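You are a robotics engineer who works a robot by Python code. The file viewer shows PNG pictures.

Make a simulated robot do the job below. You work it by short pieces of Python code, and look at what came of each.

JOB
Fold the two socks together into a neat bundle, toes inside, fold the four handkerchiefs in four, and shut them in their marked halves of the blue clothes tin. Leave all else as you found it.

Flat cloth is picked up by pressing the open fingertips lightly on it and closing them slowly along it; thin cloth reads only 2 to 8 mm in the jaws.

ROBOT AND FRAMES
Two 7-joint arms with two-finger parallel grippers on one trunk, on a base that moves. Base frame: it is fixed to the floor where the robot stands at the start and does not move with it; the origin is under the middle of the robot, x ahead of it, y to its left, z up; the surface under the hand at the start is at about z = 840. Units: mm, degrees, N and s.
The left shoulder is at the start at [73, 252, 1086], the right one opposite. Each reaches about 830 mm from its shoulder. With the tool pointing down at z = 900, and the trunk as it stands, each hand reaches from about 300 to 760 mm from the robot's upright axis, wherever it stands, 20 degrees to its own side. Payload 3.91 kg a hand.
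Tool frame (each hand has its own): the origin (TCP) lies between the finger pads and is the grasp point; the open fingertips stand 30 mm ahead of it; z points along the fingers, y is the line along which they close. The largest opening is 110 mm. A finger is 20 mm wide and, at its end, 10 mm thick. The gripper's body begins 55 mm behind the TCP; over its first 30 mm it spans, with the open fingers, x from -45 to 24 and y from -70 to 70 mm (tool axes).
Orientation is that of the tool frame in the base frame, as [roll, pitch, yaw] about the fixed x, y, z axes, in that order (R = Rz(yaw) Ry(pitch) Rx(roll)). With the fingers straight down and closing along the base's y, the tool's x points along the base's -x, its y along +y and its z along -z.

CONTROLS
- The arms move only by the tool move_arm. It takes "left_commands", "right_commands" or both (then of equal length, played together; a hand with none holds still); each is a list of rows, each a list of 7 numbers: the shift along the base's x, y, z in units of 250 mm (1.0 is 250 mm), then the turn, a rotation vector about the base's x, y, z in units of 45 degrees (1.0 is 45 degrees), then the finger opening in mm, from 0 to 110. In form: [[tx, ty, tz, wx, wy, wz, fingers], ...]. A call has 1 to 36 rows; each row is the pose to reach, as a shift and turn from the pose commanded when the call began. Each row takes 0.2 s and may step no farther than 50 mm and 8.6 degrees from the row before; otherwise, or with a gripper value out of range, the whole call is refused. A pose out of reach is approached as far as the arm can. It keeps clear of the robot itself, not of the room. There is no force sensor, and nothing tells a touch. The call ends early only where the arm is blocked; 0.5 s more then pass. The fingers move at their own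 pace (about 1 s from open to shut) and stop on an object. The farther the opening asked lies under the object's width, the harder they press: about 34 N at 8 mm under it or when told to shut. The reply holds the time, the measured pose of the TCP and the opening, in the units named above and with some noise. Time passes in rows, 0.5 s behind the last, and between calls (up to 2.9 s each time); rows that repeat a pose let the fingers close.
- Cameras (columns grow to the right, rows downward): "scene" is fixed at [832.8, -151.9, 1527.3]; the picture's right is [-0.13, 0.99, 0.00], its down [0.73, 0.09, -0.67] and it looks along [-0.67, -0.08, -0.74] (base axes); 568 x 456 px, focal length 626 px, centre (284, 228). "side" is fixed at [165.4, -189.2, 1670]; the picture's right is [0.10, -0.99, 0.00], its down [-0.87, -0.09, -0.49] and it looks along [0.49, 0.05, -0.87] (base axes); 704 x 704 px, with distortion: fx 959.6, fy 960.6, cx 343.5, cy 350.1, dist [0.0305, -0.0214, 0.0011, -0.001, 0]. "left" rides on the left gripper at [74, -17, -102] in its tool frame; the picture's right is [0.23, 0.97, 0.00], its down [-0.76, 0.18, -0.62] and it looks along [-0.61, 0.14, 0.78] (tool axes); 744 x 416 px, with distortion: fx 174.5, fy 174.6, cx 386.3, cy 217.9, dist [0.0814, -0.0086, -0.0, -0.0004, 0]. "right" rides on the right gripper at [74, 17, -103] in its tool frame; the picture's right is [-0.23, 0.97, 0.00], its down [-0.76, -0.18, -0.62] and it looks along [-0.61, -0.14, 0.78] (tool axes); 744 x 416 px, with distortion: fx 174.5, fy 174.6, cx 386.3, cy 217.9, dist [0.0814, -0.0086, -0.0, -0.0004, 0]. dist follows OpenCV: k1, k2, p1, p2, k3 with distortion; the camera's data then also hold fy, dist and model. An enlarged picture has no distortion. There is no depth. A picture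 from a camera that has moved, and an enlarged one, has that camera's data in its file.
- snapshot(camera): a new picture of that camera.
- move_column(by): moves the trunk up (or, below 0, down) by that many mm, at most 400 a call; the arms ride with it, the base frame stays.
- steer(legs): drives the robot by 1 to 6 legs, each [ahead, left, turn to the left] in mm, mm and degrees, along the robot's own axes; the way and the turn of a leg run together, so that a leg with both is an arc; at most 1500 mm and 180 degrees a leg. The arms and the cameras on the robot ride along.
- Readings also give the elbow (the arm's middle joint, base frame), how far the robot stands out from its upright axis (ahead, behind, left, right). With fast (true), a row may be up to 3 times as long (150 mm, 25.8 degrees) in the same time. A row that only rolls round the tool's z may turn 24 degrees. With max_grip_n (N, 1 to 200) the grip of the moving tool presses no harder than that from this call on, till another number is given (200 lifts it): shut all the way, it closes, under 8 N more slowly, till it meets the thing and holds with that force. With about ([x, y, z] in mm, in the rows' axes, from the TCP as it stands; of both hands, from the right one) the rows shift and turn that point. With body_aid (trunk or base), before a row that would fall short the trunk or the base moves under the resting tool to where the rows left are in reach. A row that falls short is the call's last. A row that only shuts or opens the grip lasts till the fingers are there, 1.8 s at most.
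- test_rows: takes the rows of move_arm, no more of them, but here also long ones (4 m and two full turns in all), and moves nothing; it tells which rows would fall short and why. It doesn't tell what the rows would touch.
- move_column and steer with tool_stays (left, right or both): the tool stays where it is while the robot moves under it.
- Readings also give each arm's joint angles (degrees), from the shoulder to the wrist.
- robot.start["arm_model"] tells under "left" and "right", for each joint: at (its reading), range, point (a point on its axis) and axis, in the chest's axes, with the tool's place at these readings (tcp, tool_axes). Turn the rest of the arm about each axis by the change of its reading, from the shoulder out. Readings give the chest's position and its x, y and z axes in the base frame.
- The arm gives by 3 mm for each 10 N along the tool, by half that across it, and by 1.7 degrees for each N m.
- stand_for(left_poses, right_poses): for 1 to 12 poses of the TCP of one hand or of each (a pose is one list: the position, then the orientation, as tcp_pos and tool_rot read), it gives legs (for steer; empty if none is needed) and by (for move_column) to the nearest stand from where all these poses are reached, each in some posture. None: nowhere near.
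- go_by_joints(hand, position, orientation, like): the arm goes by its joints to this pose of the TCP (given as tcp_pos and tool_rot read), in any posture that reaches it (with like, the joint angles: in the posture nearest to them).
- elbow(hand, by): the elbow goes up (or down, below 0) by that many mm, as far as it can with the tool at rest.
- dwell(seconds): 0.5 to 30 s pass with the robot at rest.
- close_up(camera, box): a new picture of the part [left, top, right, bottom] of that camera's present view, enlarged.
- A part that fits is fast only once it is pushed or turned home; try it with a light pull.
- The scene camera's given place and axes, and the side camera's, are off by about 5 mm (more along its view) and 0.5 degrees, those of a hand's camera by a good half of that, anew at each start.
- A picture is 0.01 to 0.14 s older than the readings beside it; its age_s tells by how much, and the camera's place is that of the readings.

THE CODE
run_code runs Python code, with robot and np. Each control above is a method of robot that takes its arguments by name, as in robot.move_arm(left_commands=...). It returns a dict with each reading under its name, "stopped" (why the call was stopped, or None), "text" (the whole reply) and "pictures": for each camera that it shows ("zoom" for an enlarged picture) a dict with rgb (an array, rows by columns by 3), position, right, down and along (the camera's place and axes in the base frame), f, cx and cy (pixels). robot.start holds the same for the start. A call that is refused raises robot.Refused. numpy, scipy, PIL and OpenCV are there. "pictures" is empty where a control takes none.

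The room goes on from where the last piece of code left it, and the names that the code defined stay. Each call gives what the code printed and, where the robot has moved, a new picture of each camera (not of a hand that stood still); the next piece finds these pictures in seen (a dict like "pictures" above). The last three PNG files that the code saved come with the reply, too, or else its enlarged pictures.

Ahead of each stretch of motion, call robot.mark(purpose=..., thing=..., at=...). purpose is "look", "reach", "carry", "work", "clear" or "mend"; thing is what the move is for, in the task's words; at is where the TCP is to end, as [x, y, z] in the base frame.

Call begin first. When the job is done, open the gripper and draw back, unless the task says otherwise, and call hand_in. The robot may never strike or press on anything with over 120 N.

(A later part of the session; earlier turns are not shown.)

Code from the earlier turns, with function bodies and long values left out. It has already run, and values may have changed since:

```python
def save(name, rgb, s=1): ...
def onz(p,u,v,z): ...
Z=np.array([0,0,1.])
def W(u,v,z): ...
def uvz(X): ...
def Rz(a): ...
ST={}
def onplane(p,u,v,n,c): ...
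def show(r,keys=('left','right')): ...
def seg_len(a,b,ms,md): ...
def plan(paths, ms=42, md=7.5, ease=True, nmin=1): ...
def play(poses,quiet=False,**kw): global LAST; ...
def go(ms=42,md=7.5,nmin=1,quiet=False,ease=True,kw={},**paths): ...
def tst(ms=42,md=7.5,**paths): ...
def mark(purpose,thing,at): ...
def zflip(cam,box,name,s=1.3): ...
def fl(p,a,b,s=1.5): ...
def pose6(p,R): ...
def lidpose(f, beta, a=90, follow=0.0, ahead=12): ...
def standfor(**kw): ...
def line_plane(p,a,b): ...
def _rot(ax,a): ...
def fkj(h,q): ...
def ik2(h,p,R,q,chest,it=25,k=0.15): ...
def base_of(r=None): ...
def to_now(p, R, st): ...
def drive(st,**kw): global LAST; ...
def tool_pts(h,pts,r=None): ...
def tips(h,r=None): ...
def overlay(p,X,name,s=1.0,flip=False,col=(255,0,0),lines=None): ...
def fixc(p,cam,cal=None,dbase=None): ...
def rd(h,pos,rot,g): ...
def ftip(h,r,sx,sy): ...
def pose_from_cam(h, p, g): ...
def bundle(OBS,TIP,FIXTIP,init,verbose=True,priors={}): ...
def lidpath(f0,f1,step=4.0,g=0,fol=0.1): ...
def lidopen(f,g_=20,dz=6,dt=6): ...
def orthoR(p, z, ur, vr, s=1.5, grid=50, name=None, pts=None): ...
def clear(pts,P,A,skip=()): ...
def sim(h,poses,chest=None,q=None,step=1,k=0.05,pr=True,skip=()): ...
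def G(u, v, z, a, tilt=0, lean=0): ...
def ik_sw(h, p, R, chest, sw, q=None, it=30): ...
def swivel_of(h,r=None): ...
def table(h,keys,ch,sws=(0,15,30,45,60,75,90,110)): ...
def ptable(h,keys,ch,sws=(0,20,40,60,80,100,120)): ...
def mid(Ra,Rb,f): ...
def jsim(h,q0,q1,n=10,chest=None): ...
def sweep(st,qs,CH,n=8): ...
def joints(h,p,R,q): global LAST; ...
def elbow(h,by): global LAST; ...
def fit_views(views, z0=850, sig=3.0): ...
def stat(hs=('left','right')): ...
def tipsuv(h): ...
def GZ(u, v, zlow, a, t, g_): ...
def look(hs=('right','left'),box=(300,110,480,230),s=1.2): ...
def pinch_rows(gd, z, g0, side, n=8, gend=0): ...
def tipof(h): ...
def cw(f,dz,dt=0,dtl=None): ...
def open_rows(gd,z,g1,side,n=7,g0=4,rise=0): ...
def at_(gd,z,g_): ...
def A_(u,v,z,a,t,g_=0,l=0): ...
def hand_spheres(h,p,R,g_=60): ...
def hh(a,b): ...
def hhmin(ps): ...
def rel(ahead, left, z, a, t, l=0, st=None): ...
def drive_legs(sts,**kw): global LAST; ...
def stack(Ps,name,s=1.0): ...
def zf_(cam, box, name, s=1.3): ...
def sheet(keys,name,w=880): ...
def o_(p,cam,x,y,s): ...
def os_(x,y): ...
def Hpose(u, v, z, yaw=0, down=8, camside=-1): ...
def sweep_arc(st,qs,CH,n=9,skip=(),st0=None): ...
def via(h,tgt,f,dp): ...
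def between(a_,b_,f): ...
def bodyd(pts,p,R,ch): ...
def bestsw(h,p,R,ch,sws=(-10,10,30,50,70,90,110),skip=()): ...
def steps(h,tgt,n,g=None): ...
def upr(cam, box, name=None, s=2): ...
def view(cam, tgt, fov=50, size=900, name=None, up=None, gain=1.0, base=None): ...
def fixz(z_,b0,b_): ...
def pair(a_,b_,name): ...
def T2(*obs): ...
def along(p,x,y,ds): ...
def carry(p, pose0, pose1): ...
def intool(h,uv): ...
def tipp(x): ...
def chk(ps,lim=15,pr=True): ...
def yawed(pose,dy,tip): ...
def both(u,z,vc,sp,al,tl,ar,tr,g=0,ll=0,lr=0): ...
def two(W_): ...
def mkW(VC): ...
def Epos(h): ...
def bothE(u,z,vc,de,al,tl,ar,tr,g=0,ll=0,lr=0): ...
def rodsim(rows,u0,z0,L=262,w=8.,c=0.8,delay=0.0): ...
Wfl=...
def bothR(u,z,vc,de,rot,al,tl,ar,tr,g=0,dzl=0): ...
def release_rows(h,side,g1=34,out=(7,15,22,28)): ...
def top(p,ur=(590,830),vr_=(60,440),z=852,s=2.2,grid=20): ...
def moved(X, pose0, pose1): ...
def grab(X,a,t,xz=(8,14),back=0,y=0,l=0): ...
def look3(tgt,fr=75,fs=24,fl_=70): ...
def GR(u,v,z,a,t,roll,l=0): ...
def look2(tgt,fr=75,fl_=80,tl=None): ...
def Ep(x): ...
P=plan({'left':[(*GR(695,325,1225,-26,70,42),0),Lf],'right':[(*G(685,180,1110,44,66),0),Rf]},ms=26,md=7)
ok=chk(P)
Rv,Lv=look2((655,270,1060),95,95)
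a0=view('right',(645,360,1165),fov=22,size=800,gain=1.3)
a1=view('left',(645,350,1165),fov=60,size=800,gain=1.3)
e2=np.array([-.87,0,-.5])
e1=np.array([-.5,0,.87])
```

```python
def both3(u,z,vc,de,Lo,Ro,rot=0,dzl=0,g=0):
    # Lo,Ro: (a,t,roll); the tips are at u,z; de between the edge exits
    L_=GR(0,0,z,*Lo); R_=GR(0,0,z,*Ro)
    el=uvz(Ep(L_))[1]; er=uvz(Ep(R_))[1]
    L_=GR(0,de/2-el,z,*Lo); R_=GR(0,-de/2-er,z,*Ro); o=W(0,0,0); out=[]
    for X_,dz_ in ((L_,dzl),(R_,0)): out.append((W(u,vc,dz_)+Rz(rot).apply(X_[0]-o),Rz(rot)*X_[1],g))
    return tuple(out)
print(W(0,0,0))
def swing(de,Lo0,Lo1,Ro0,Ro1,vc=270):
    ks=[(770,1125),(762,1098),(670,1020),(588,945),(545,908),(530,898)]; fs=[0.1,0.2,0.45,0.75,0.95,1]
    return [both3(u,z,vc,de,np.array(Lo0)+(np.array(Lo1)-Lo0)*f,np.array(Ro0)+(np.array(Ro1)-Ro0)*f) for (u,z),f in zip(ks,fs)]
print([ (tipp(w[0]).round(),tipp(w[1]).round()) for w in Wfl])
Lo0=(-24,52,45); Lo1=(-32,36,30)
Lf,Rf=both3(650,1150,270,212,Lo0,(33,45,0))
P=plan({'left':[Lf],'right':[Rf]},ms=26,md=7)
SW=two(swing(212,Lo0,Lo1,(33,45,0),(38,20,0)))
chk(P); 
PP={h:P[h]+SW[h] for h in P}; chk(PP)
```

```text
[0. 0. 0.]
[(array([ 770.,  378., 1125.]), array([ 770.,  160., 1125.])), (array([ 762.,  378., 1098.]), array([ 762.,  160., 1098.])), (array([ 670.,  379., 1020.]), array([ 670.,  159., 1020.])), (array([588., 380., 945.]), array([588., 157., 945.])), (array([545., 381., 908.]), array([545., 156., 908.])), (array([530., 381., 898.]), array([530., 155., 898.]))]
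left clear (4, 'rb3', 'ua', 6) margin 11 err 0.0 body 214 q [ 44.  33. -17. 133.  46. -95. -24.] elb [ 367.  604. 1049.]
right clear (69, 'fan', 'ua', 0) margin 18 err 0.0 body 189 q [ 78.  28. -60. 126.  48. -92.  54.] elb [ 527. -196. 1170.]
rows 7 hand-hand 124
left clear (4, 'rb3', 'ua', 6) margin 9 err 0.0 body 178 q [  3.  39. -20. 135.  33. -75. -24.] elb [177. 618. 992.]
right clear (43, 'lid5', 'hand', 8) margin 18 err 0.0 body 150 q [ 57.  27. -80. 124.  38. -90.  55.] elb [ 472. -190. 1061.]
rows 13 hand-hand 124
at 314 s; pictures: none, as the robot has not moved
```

```python
mark('work','yellow handkerchief',Lf[0])
elbow('left',-25)
P=plan({'left':[Lf],'right':[Rf]},ms=26,md=7)
PP={h:P[h]+SW[h] for h in P}
if chk(PP):
    play(P,quiet=True); stat()
```

```text
t 315.3 stopped None base [239.4, 93.5, -13.9] chest [227.3, 98.5, 1261.1] travel [-513.0, 2.0] out [480.0, 280.0, 380.0, 450.0]
left uvz [ 632.1  383.2 1167. ] cmd [ 630.4  383.1 1166.8] rot [-179.9, 56.0, 124.1] g 1.9 elb [374. 501. 996.] q [  39.   12.    1.  129.   48. -104.   -8.]
swivel 10
left clear (35, 'rb3', 'ua', 6) margin 8 err 0.0 body 178 q [  0.  32. -15. 136.  32. -78. -30.] elb [166. 588. 972.]
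right clear (43, 'lid5', 'hand', 8) margin 18 err 0.0 body 150 q [ 57.  27. -80. 124.  38. -90.  55.] elb [ 472. -190. 1061.]
rows 13 hand-hand 124
left tip [ 650.9  379.6 1149.4] tip-cmd [ 0.9  0.5 -0.6] (20, 'rb3', 'ua') sw 33 g 1.9
right tip [ 650.7  167.  1150.5] tip-cmd [0.7 0.6 0.5] (69, 'fan', 'ua') sw 65 g 1.9
at 317 s; pictures: scene, right, left, side
```

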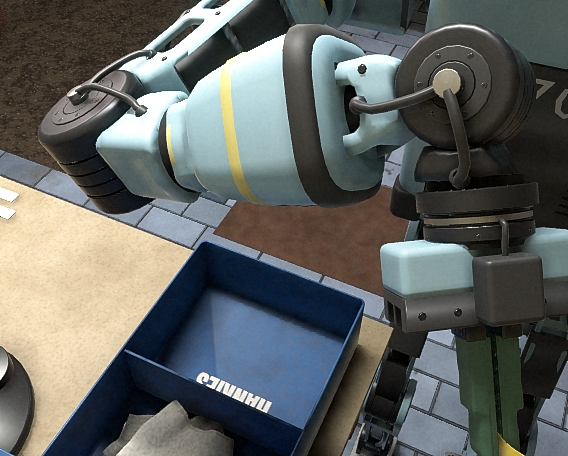

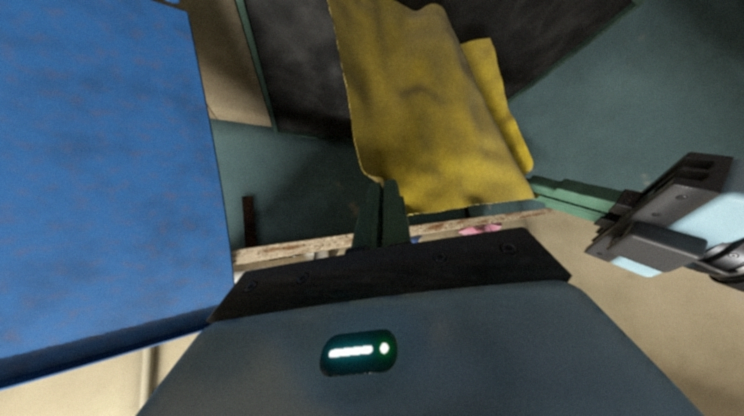

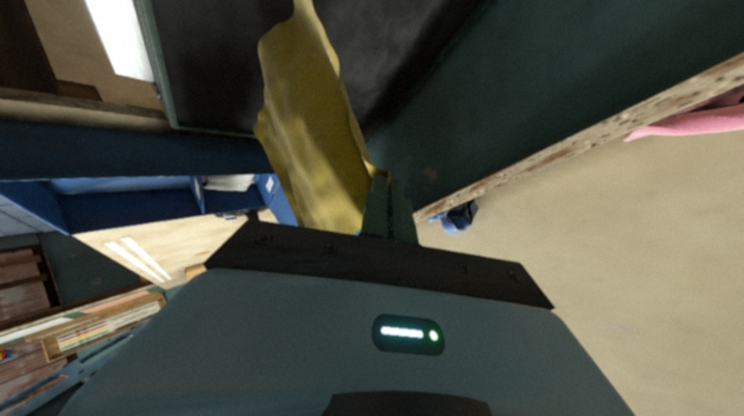

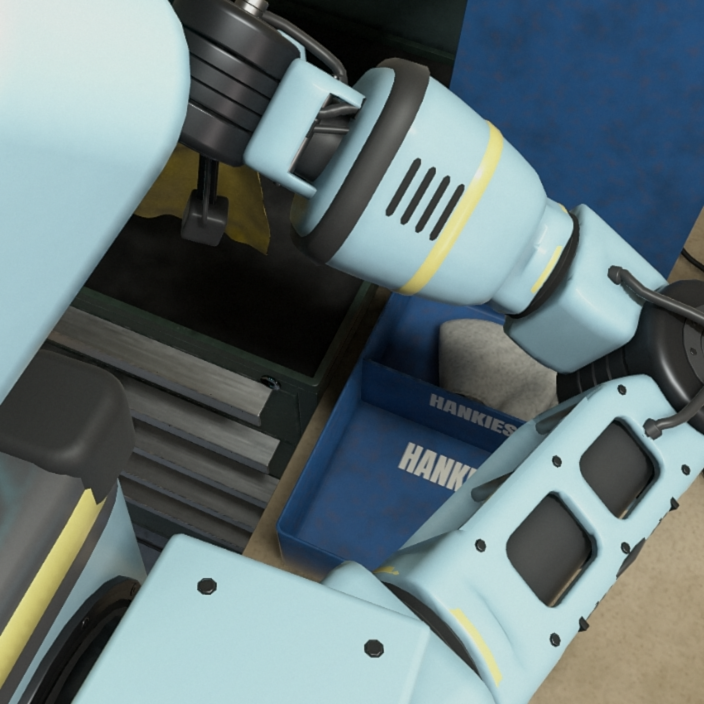

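```python
Rv,Lv=look2((655,270,1060),95,110)
print(np.linalg.norm(Epos('left')-Epos('right')),Epos('left'),Epos('right'))
```

```text
211.96041058550483 [ 640.5  376.5 1164.8] [ 647.1  164.7 1168.8]
at 318 s; pictures: p.png
```

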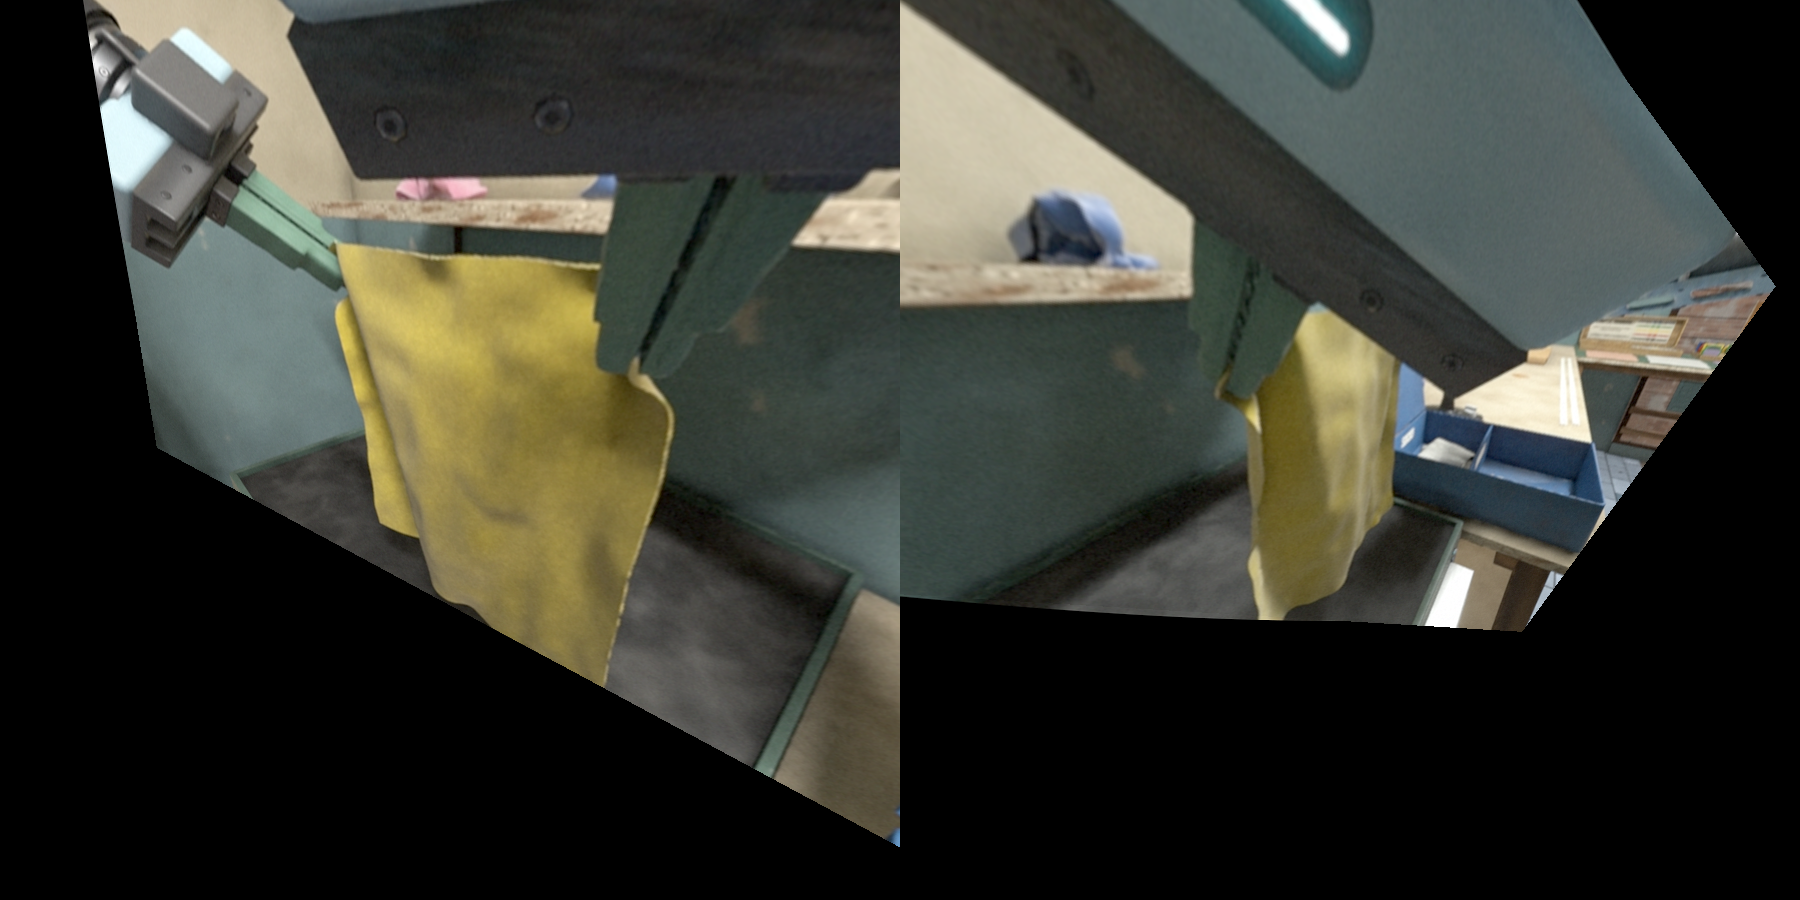

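```python
SW=two(swing(214,Lo0,Lo1,(33,45,0),(38,20,0)))
dense={h:[] for h in SW}
Pd=plan(SW,ms=25,ease=False)
if chk(Pd,lim=12):
    mark('work','yellow handkerchief',SW['right'][-1][0])
    play(SW,quiet=True,fast=True); stat()
    vl=view('left',(660,290,852),fov=100,size=1000); vr=view('right',(660,250,852),fov=100,size=1000)
    save('t.png',np.vstack([top(vl,(520,820),(90,450),z=856),top(vr,(520,820),(90,450),z=852)]))
    pair(vl,vr,'p.png')
```

```text
left clear (21, 'rb3', 'ua', 0) margin 8 err 0.0 body 179 q [  1.  36. -17. 136.  32. -77. -27.] elb [171. 603. 981.]
right clear (43, 'lid5', 'hand', 5) margin 20 err 0.0 body 150 q [ 57.  27. -80. 124.  38. -90.  55.] elb [ 471. -191. 1060.]
rows 19 hand-hand 149
left tip [530.8 380.2 898.3] tip-cmd [0.8 0.3 0.3] (49, 'rb3', 'ua') sw 41 g 1.9
right tip [529.9 161.2 897.9] tip-cmd [-0.1  0.6 -0.1] (67, 'tin', 'ua') sw 63 g 1.9
at 321 s; pictures: scene, right, left, side, t.png, p.png
```

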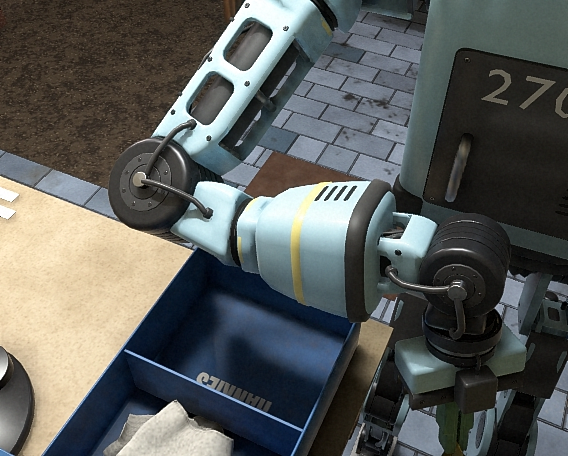

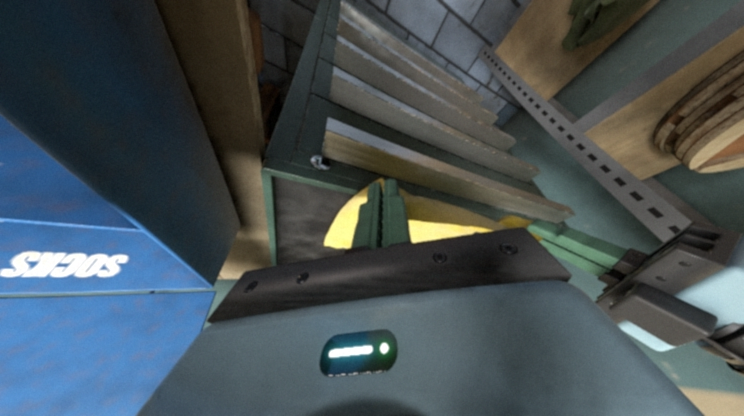

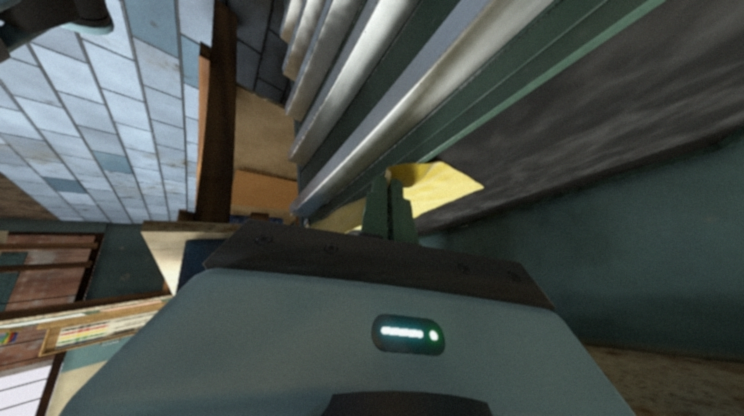

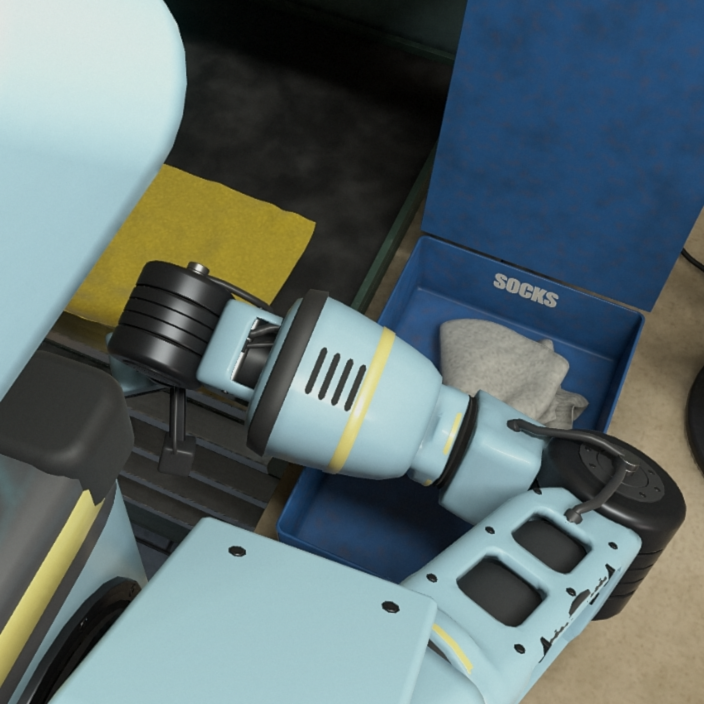

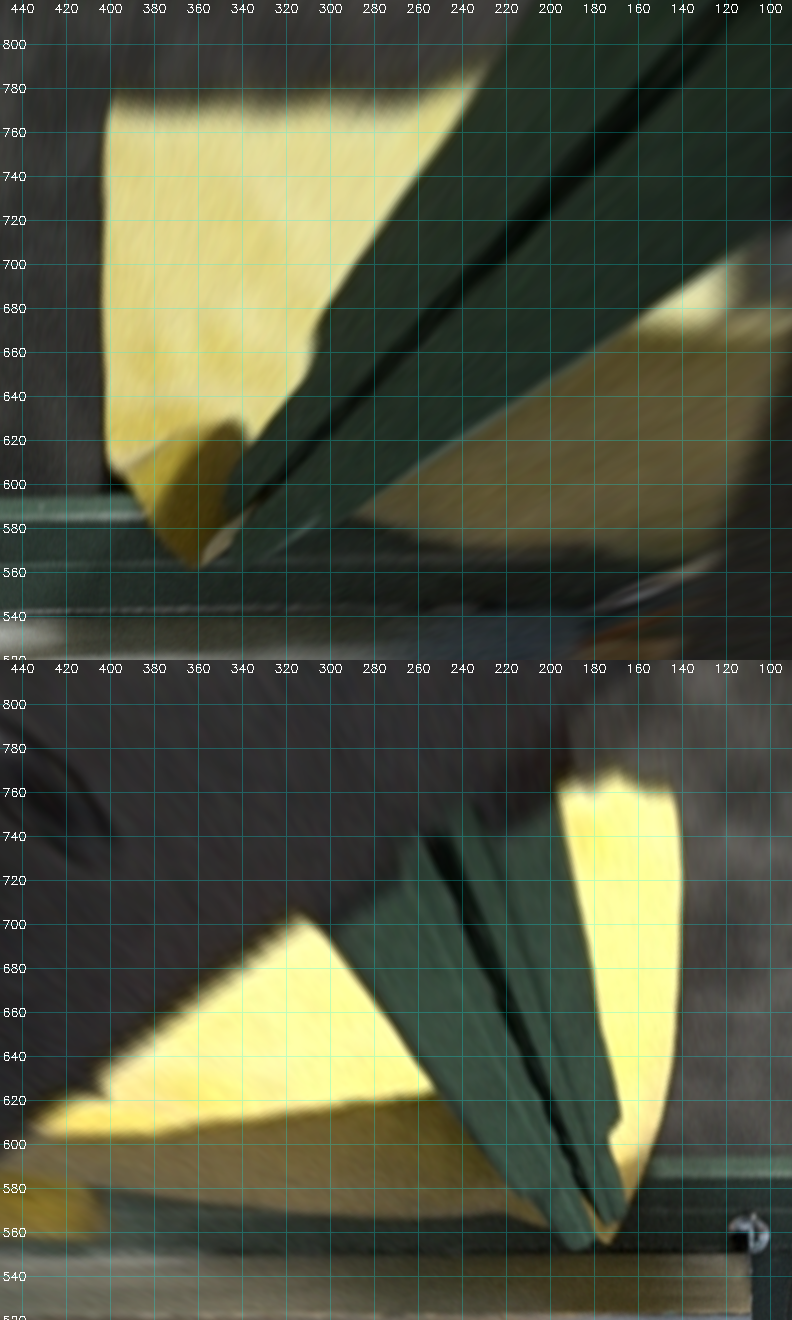

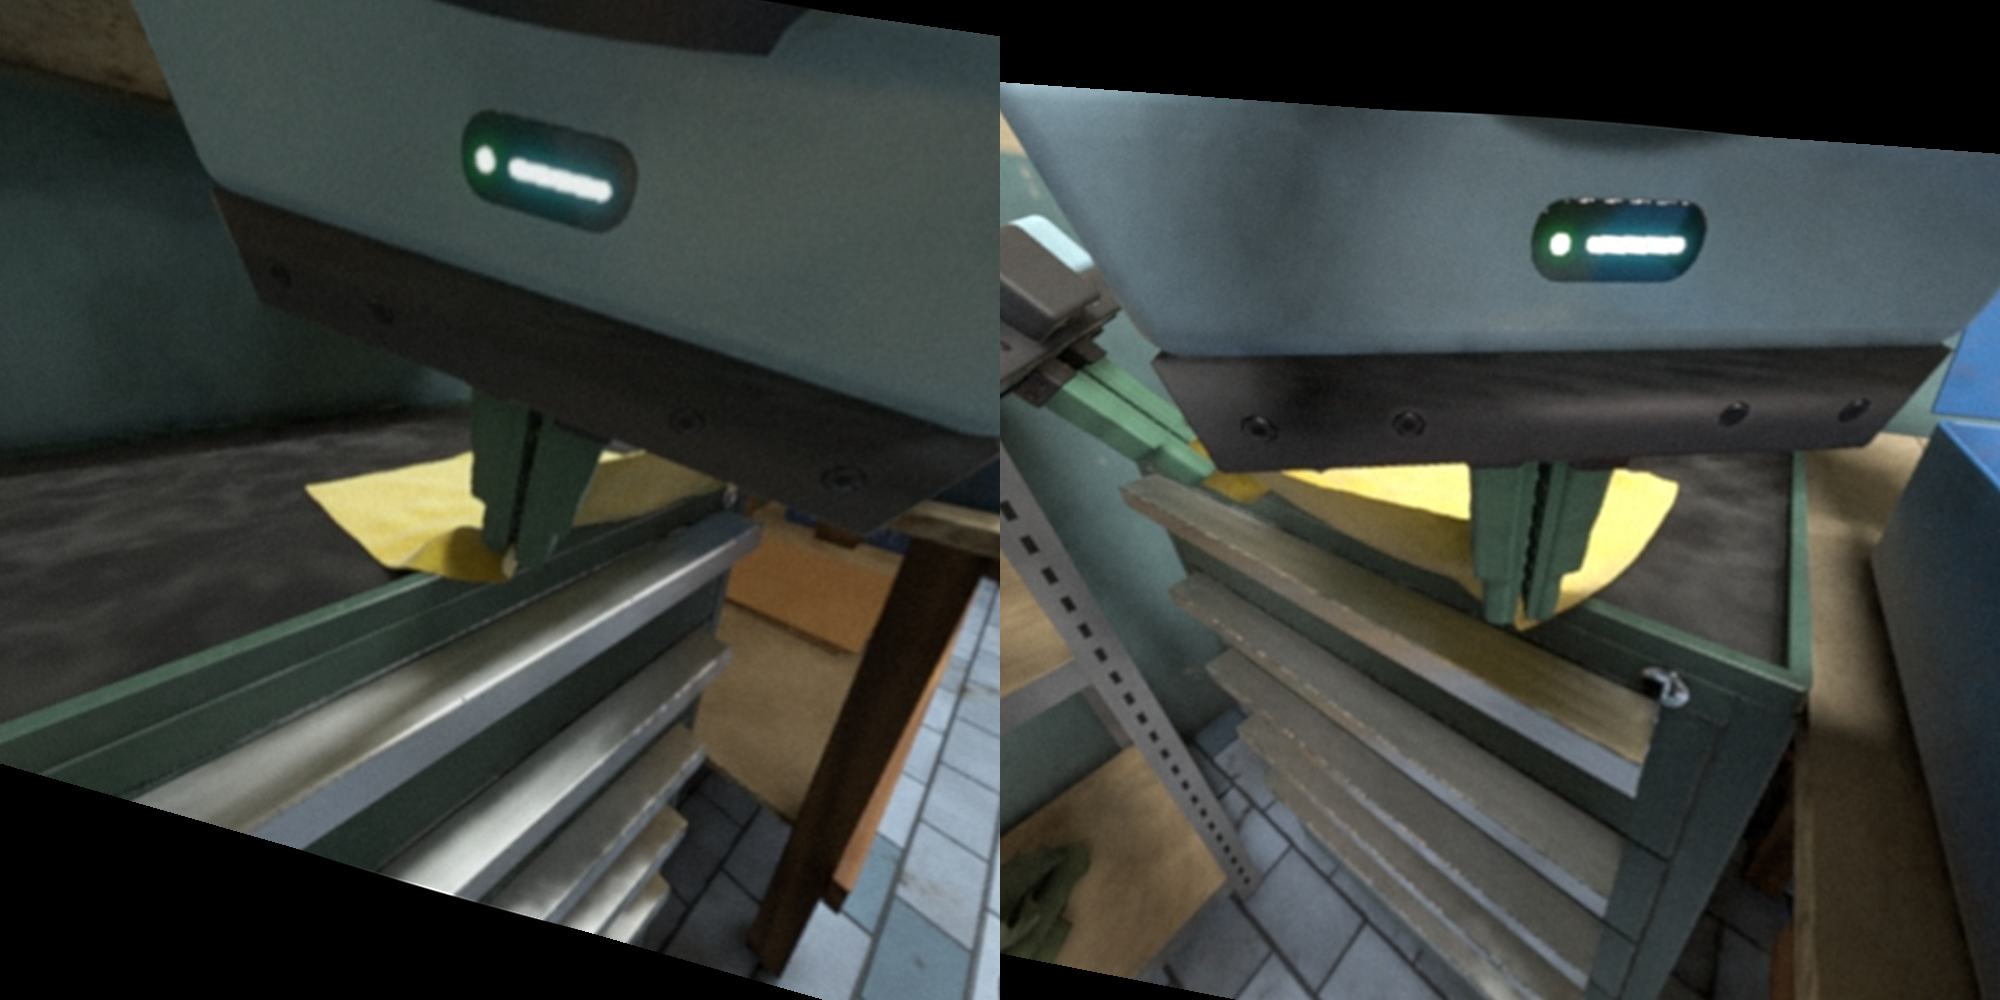

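```python
def foldpath(uf,vc,rot,de,Lo1,Lo2,Ro1,Ro2,zend=872):
    ks=[(575,953),(635,964),(uf-42,938),(uf-10,897),(uf,zend)]; fs=[0.15,0.4,0.7,0.92,1]
    return [both3(u,z,270+(vc-270)*f,de,np.array(Lo1)+(np.array(Lo2)-Lo1)*f,np.array(Ro1)+(np.array(Ro2)-Ro1)*f,rot*f,4*f) for (u,z),f in zip(ks,fs)]
Lo2=(-30,10,22); Ro2=(44,9,0)
P=plan(two(foldpath(726,272,-1.5,214,Lo1,Lo2,(38,20,0),Ro2)),ms=24)
print(tipp(P['left'][-1]),tipp(P['right'][-1]))
if chk(P,lim=12):
    mark('work','yellow handkerchief',P['right'][-1][0])
    play(P,quiet=True); stat()
    vl=view('left',(720,340,852),fov=100,size=1000); vr=view('right',(710,190,852),fov=100,size=1000)
    pair(vl,vr,'p.png')
```

```text
[729.  385.4 876. ] [723.1 159.9 872. ]
left clear (50, 'rb3', 'ua', 0) margin 9 err 0.0 body 185 q [ 49.  17. -35.  77.  37. -95. -29.] elb [ 414.  515. 1036.]
right clear (46, 'lid3', 'fa', 12) margin 20 err 0.0 body 157 q [ 69.  14. -74.  73.  58. -81.  17.] elb [ 520. -115. 1108.]
rows 13 hand-hand 131
left tip [729.9 385.5 876.2] tip-cmd [1.  0.2 0.2] (72, 'wshelf', 'fa') sw 34 g 1.9
right tip [723.7 160.5 872.9] tip-cmd [0.7 0.6 0.9] (46, 'lid3', 'fa') sw 67 g 1.9
at 324 s; pictures: scene, right, left, side, p.png
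```

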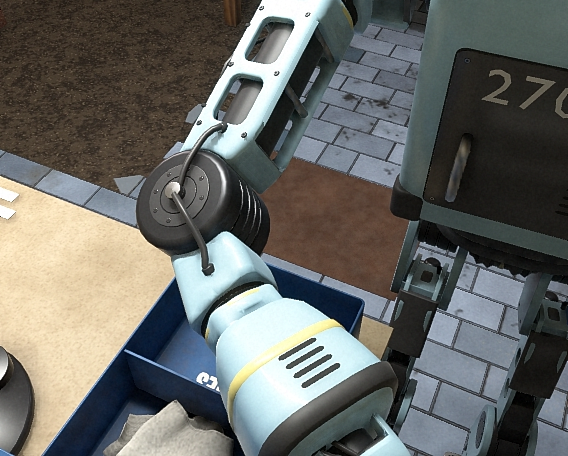

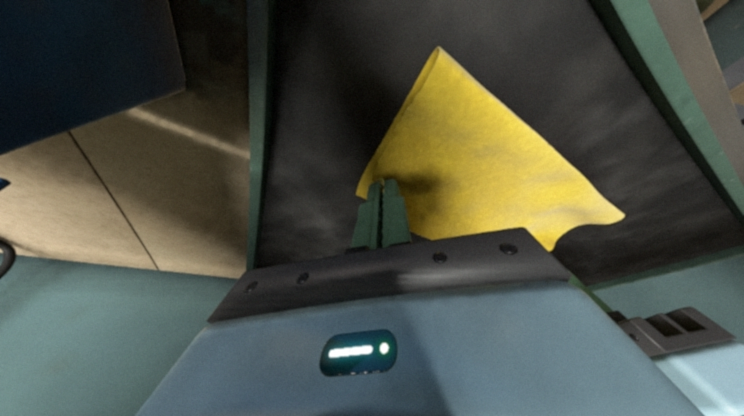

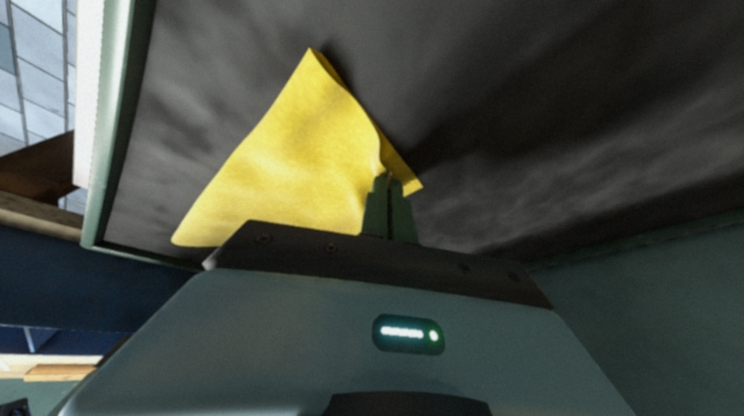

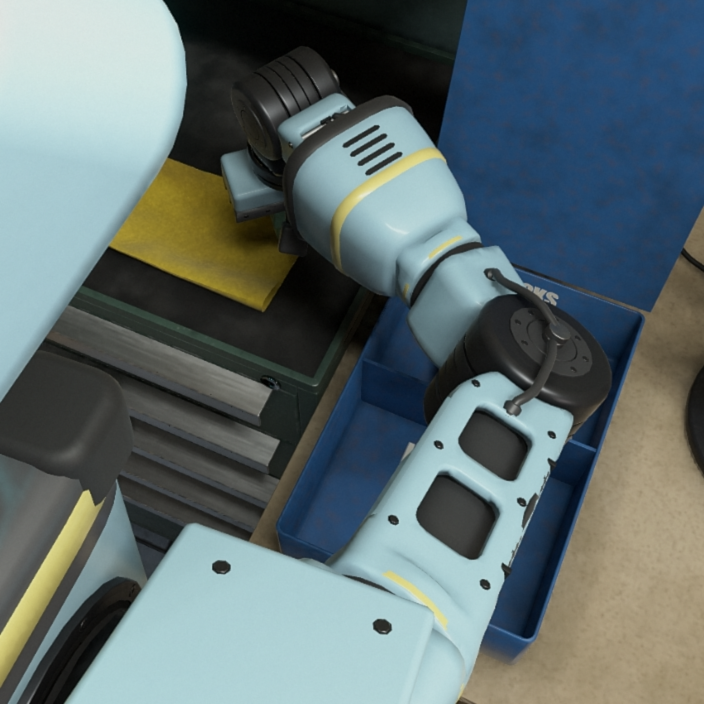

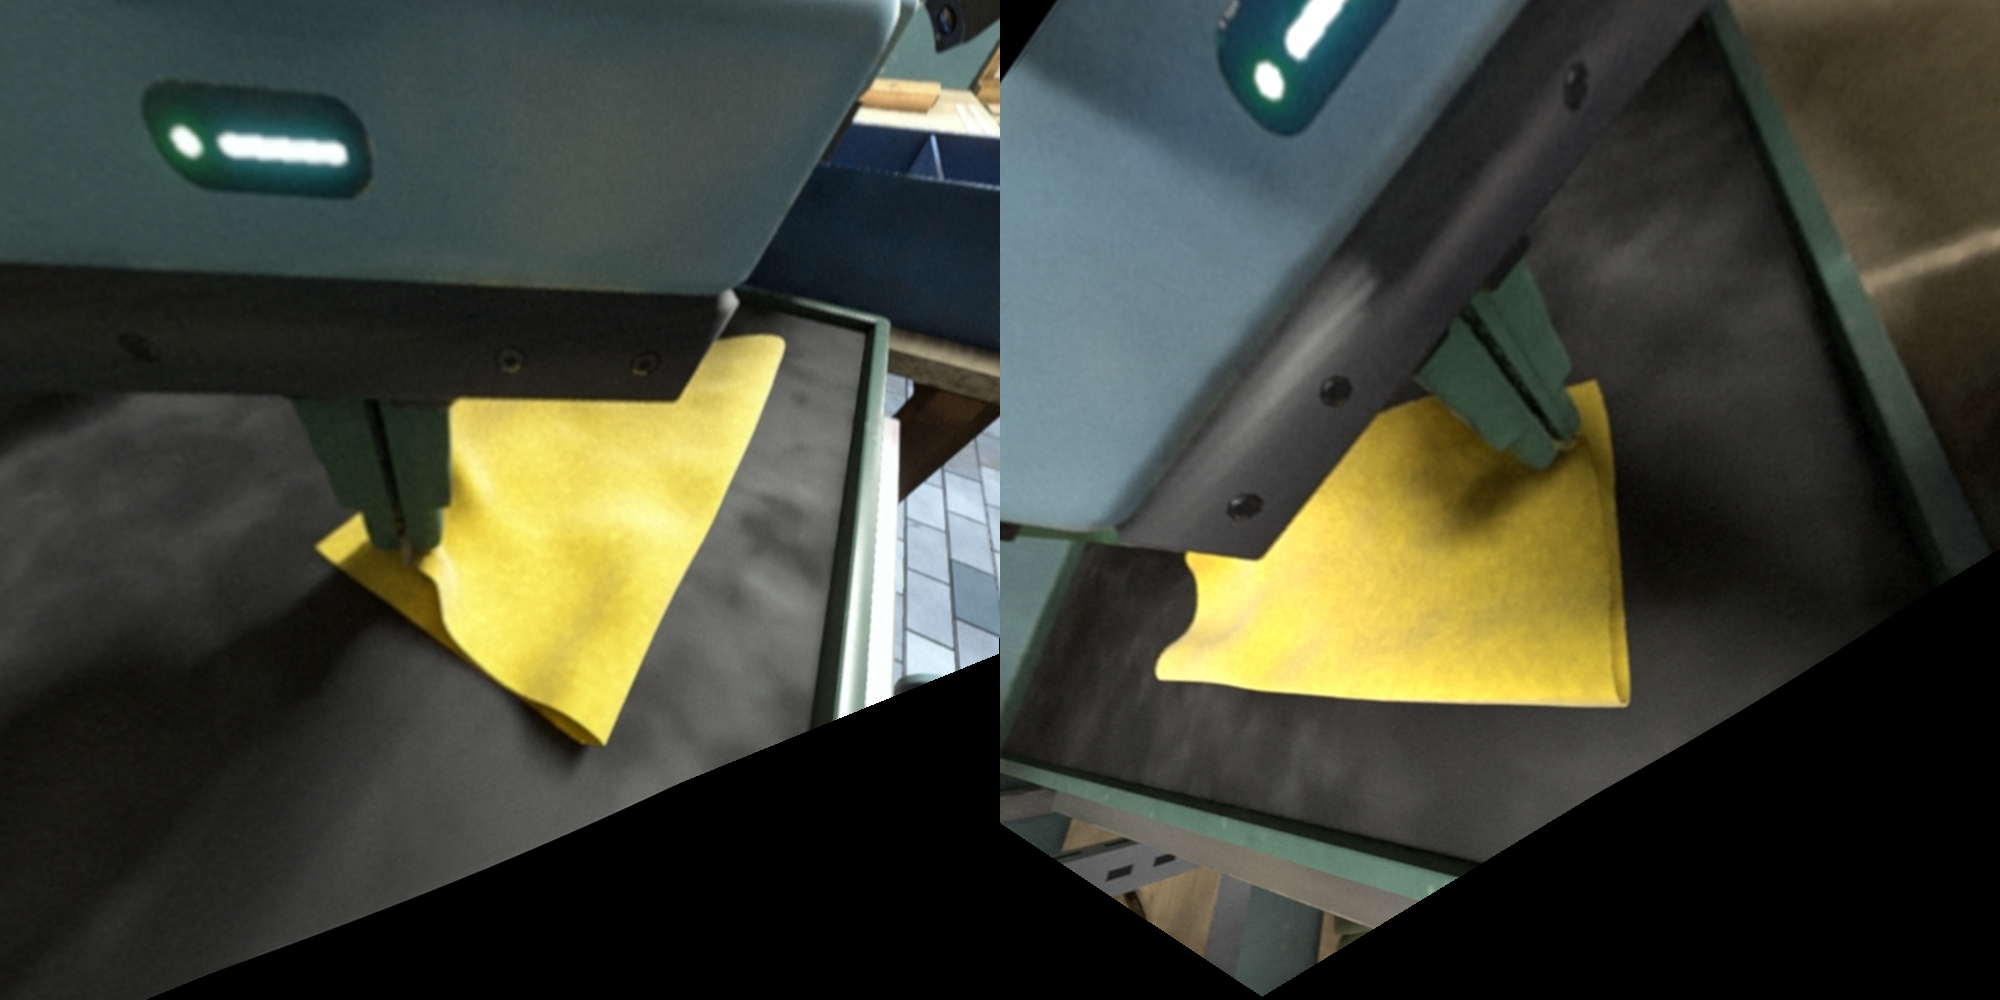

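```python
print('left: far',uvz(onz(vl,315,546,855)),'crease',uvz(onz(vl,604,745,862)))
print('right: far',uvz(onz(vr,595,381,851)),'crease',uvz(onz(vr,628,706,856)))
ps=robot.snapshot(camera='side')['pictures']['side']
save('t.png',np.vstack([top(vl,(590,820),(90,450),z=858),top(vr,(590,820),(90,450),z=853),top(ps,(590,820),(90,450),z=856)]))
```

```text
left: far [767.9 403.3 855. ] crease [642. 408. 862.]
right: far [754.2 145.4 851. ] crease [634.1 145.2 856. ]
at 324 s; pictures: t.png
```

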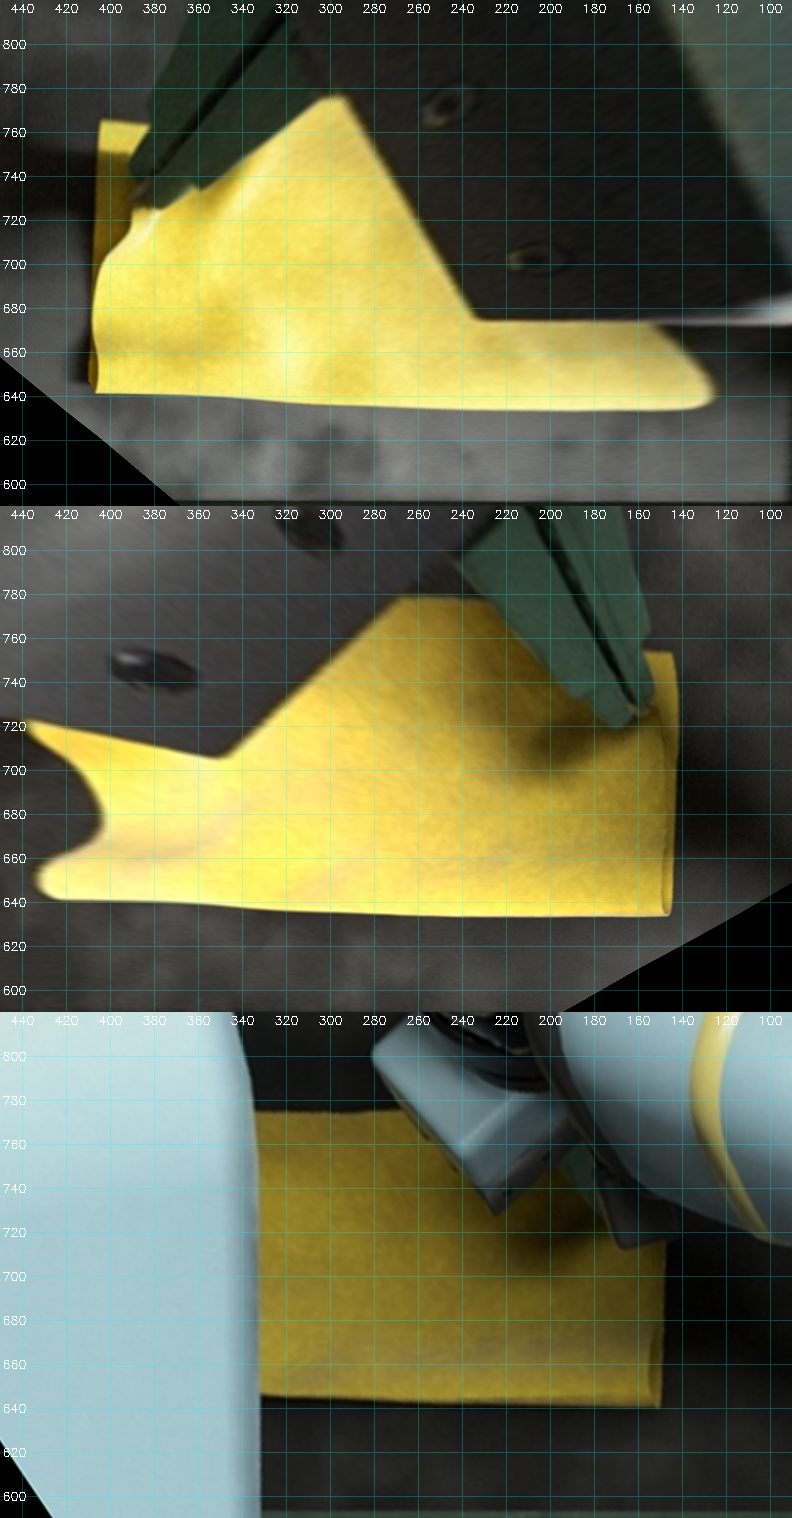

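```python
def release_rows(h,side,g1=34,out=(7,15,22,28)):
    p,R,_=ST[h]; y=R.as_matrix()[:,1]*side; y=y-Z*y[2]; y/=np.linalg.norm(y)
    return [(p+y*out[0],R,16.),(p+y*out[1]+Z*1,R,g1),(p+y*out[2]+Z*3,R,g1),(p+y*out[3]+Z*14,R,g1)]
def chain(*parts):
    # parts: functions giving {hand:[poses]} from the present ST; returns them joined, ST unchanged
    S0={h:list(ST[h]) for h in ST}; out={}
    for f in parts:
        P=f(); n=max(len(v) for v in P.values()); done=max([len(v) for v in out.values()],default=0)
        for h in P:
            if h not in out: out[h]=[tuple(S0[h])]*done
        for h in out:
            l=list(P.get(h,[])); l+= [l[-1] if l else tuple(ST[h])]*(n-len(l)); out[h]+=l; ST[h]=list(l[-1])
    ST.update(S0); return out
Lend=(*GR(729,386,864,*Lo2),0); Rend=(*GR(720,160,859,*Ro2),0)
gm=dict(u=700,v=276,a=-2,t=0,l=0)
PP=chain(lambda:plan({'left':[Lend],'right':[Rend]},ms=8,ease=False),
         lambda:{'left':release_rows('left',1,32,(6,13,18,22)),'right':release_rows('right',-1,32,(6,13,18,22))},
         lambda:plan({'left':[(*GR(745,430,930,-35,16,15),34),(*GR(755,500,985,-45,28,0),40)],'right':[(*G(725,175,905,28,6),50),at_(gm,890,80)]}))
if chk(PP,lim=12):
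    mark('reach','yellow handkerchief',at_(gm,850,0)[0])
    play(PP,quiet=True); stat()
    vl=view('left',(710,290,852),fov=70,size=900); vr=view('right',(700,276,852),fov=112,size=1000)
    save('t.png',np.vstack([top(vl,(590,820),(90,450),z=856),top(vr,(590,820),(90,450),z=852)])); save('p.png',vl['rgb'])
```

```text
left clear (8, 'rpost', 'fa', 13) margin 18 err 0.0 body 219 q [ 50.  28. -15.  81.  52. -95. -35.] elb [ 397.  581. 1060.]
right clear (37, 'lid2', 'fa', 4) margin 11 err 0.0 body 198 q [ 73. -12. -70.  44.  56. -88.  58.] elb [ 510.   34. 1135.]
rows 14 hand-hand 115
at 324 s; pictures: none, as the robot has not moved
```

```python
PP=chain(lambda:plan({'left':[Lend],'right':[Rend]},ms=8,ease=False),
         lambda:{'left':release_rows('left',1,32,(6,13,18,22)),'right':release_rows('right',-1,32,(6,13,18,22))},
         lambda:plan({'left':[(*GR(745,425,925,-33,16,10),34),(*GR(765,460,965,-38,26,0),40)],'right':[(*G(725,175,905,28,6),50),at_(gm,890,80)]}))
if chk(PP,lim=12):
    mark('reach','yellow handkerchief',at_(gm,850,0)[0])
    play(PP,quiet=True); stat()
    vl=view('left',(710,290,852),fov=70,size=900); vr=view('right',(700,276,852),fov=112,size=1000)
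    save('t.png',np.vstack([top(vl,(590,820),(90,450),z=856),top(vr,(590,820),(90,450),z=852)])); save('p.png',vl['rgb'])
```

```text
left clear (41, 'rpost', 'ua', 13) margin 18 err 0.0 body 219 q [ 49.  23. -18.  82.  44. -93. -25.] elb [ 405.  554. 1048.]
right clear (37, 'lid2', 'fa', 4) margin 11 err 0.0 body 198 q [ 73. -12. -70.  44.  56. -88.  58.] elb [ 510.   34. 1135.]
rows 14 hand-hand 77
left tip [766.3 460.6 964.9] tip-cmd [ 1.3  0.6 -0.1] (42, 'rpost', 'ua') sw 29 g 40.5
right tip [700.7 277.  890.5] tip-cmd [0.7 1.  0.5] (60, 'wshelf', 'fa') sw 56 g 79.9
at 327 s; pictures: scene, right, left, side, t.png, p.png
```

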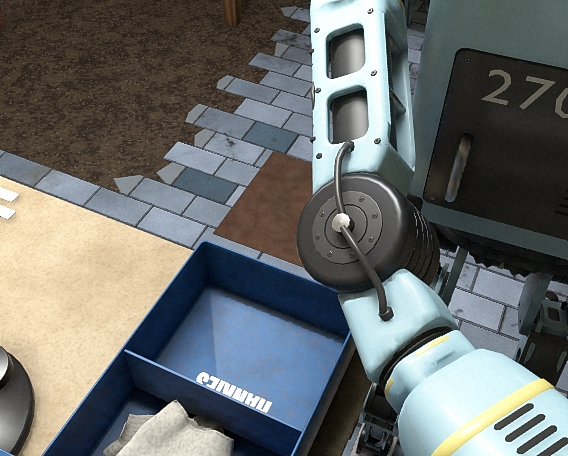

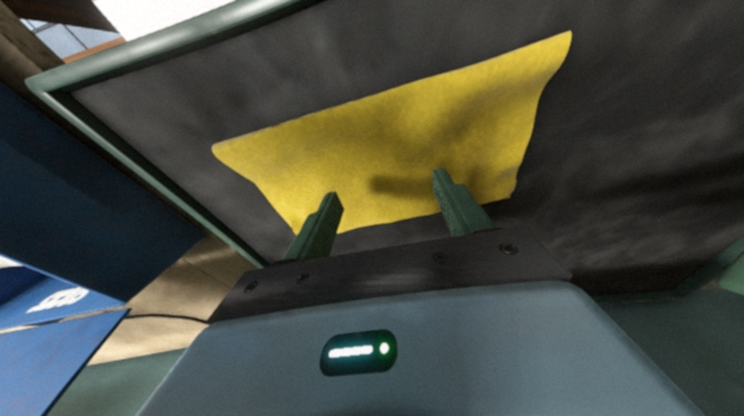

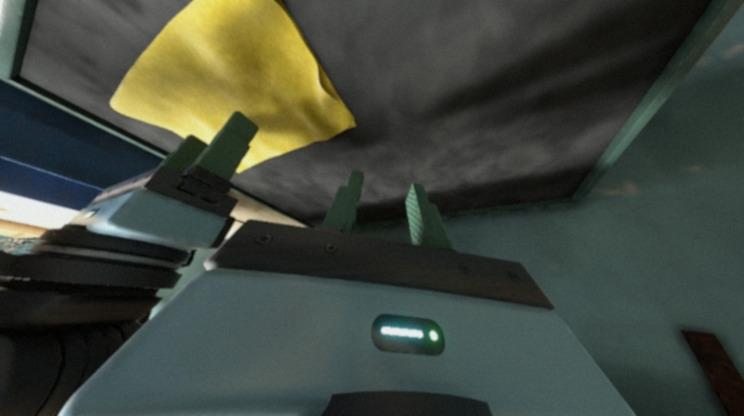

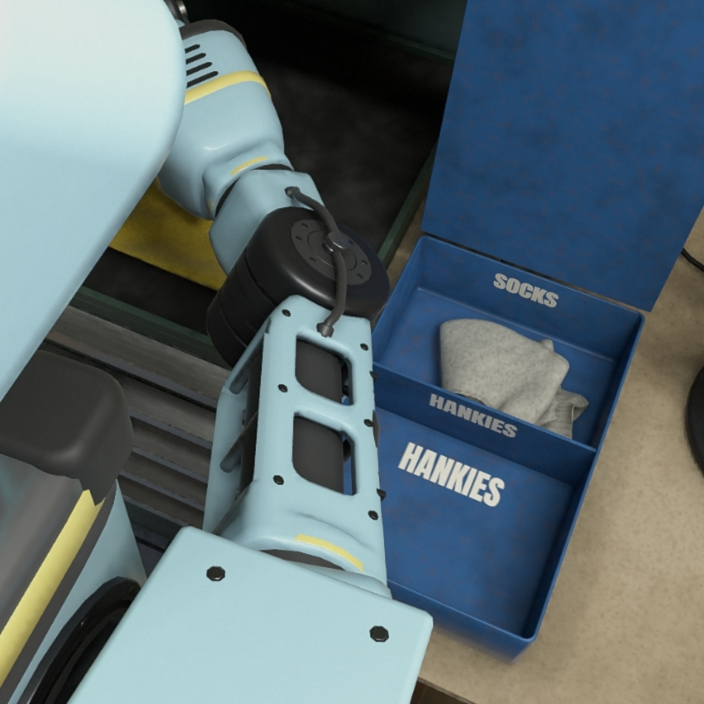

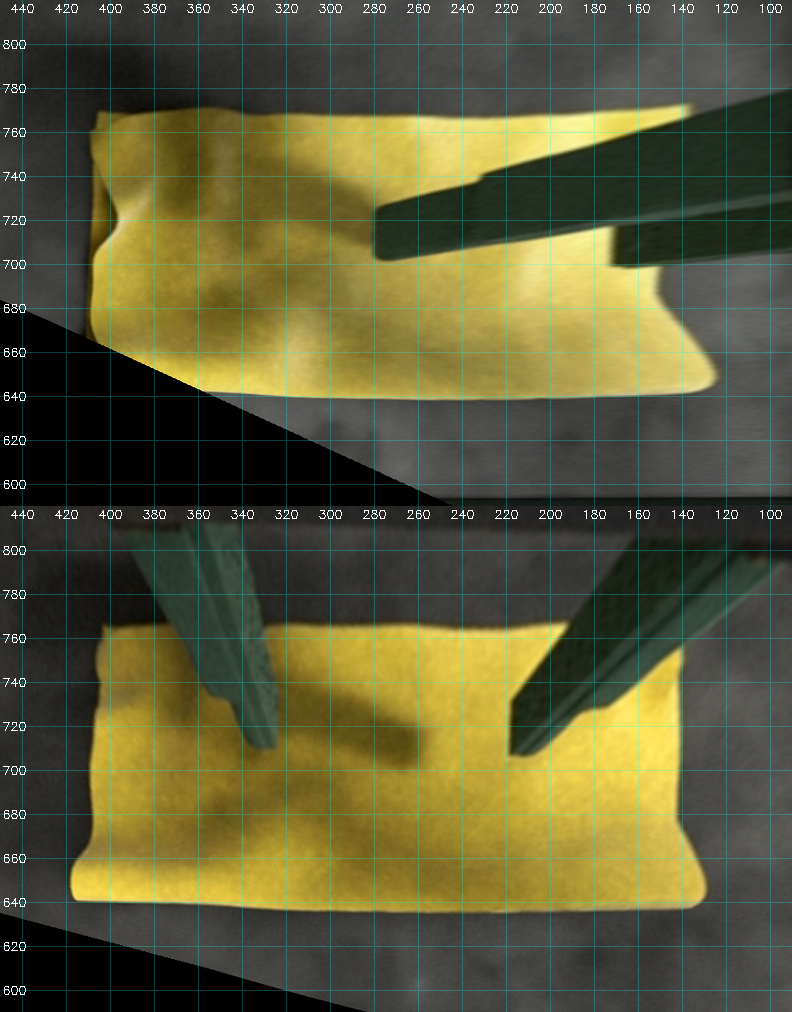

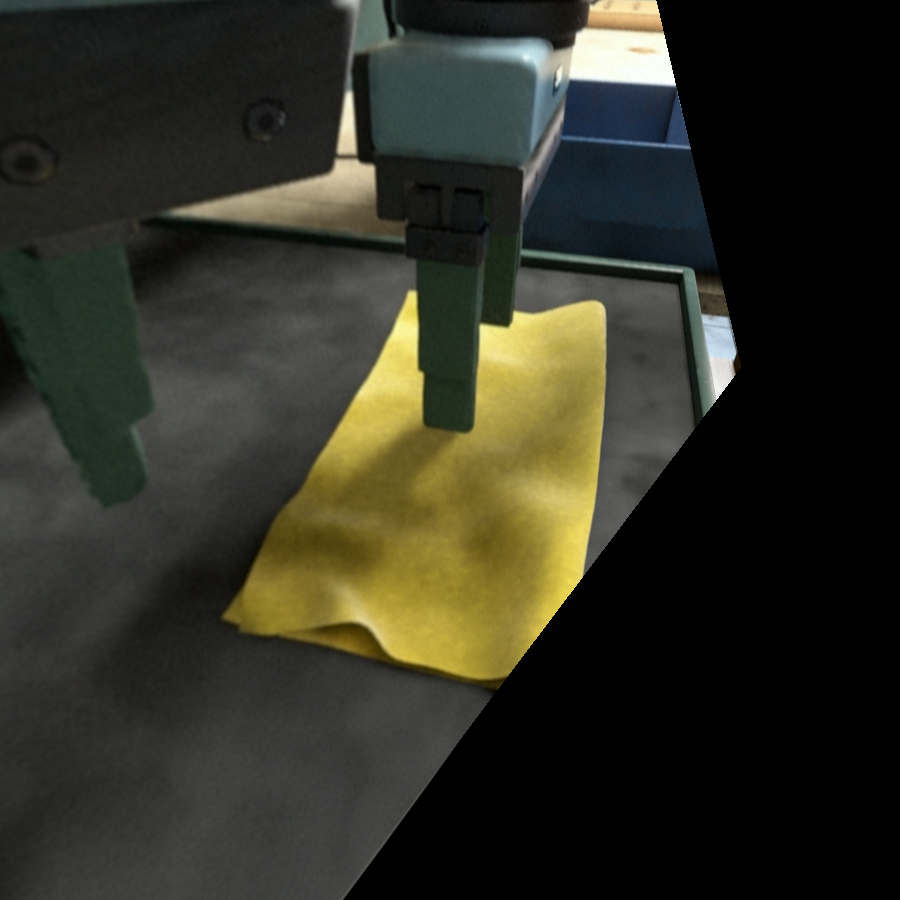

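```python
gm=dict(u=701,v=277,a=-1,t=0,l=0)
down=plan({'right':[at_(gm,849.5,80)]},ms=18)['right']
if chk({'right':down}):
    play({'right':down},quiet=True); stat(['right'])
    dz=(uvz(tool_pts('right',[[0,0,30]])[0])-tipp(ST['right']))[2]
    if dz>1.0:
        play({'right':pinch_rows(gm,849.5,80,0,n=10)},quiet=True,max_grip_n=200); stat(['right'])
a0=view('right',(695,277,865),fov=70,size=800,gain=1.3)
a1=view('left',(705,290,865),fov=50,size=800,gain=1.3)
pair(a0,a1,'p.png')
```

```text
right clear (64, 'wshelf', 'fa', 0) margin 7 err 0.0 body 188 q [ 70. -16. -71.  35.  54. -83.  53.] elb [ 497.   52. 1126.]
rows 4 hand-hand 75
right tip [701.3 277.1 850.5] tip-cmd [0.3 0.1 1. ] (81, 'wshelf', 'fa') sw 55 g 79.9
right tip [701.5 277.5 850.5] tip-cmd [0.5 0.5 1. ] (80, 'wshelf', 'fa') sw 55 g 2.7
at 338 s; pictures: scene, right, side, p.png
```

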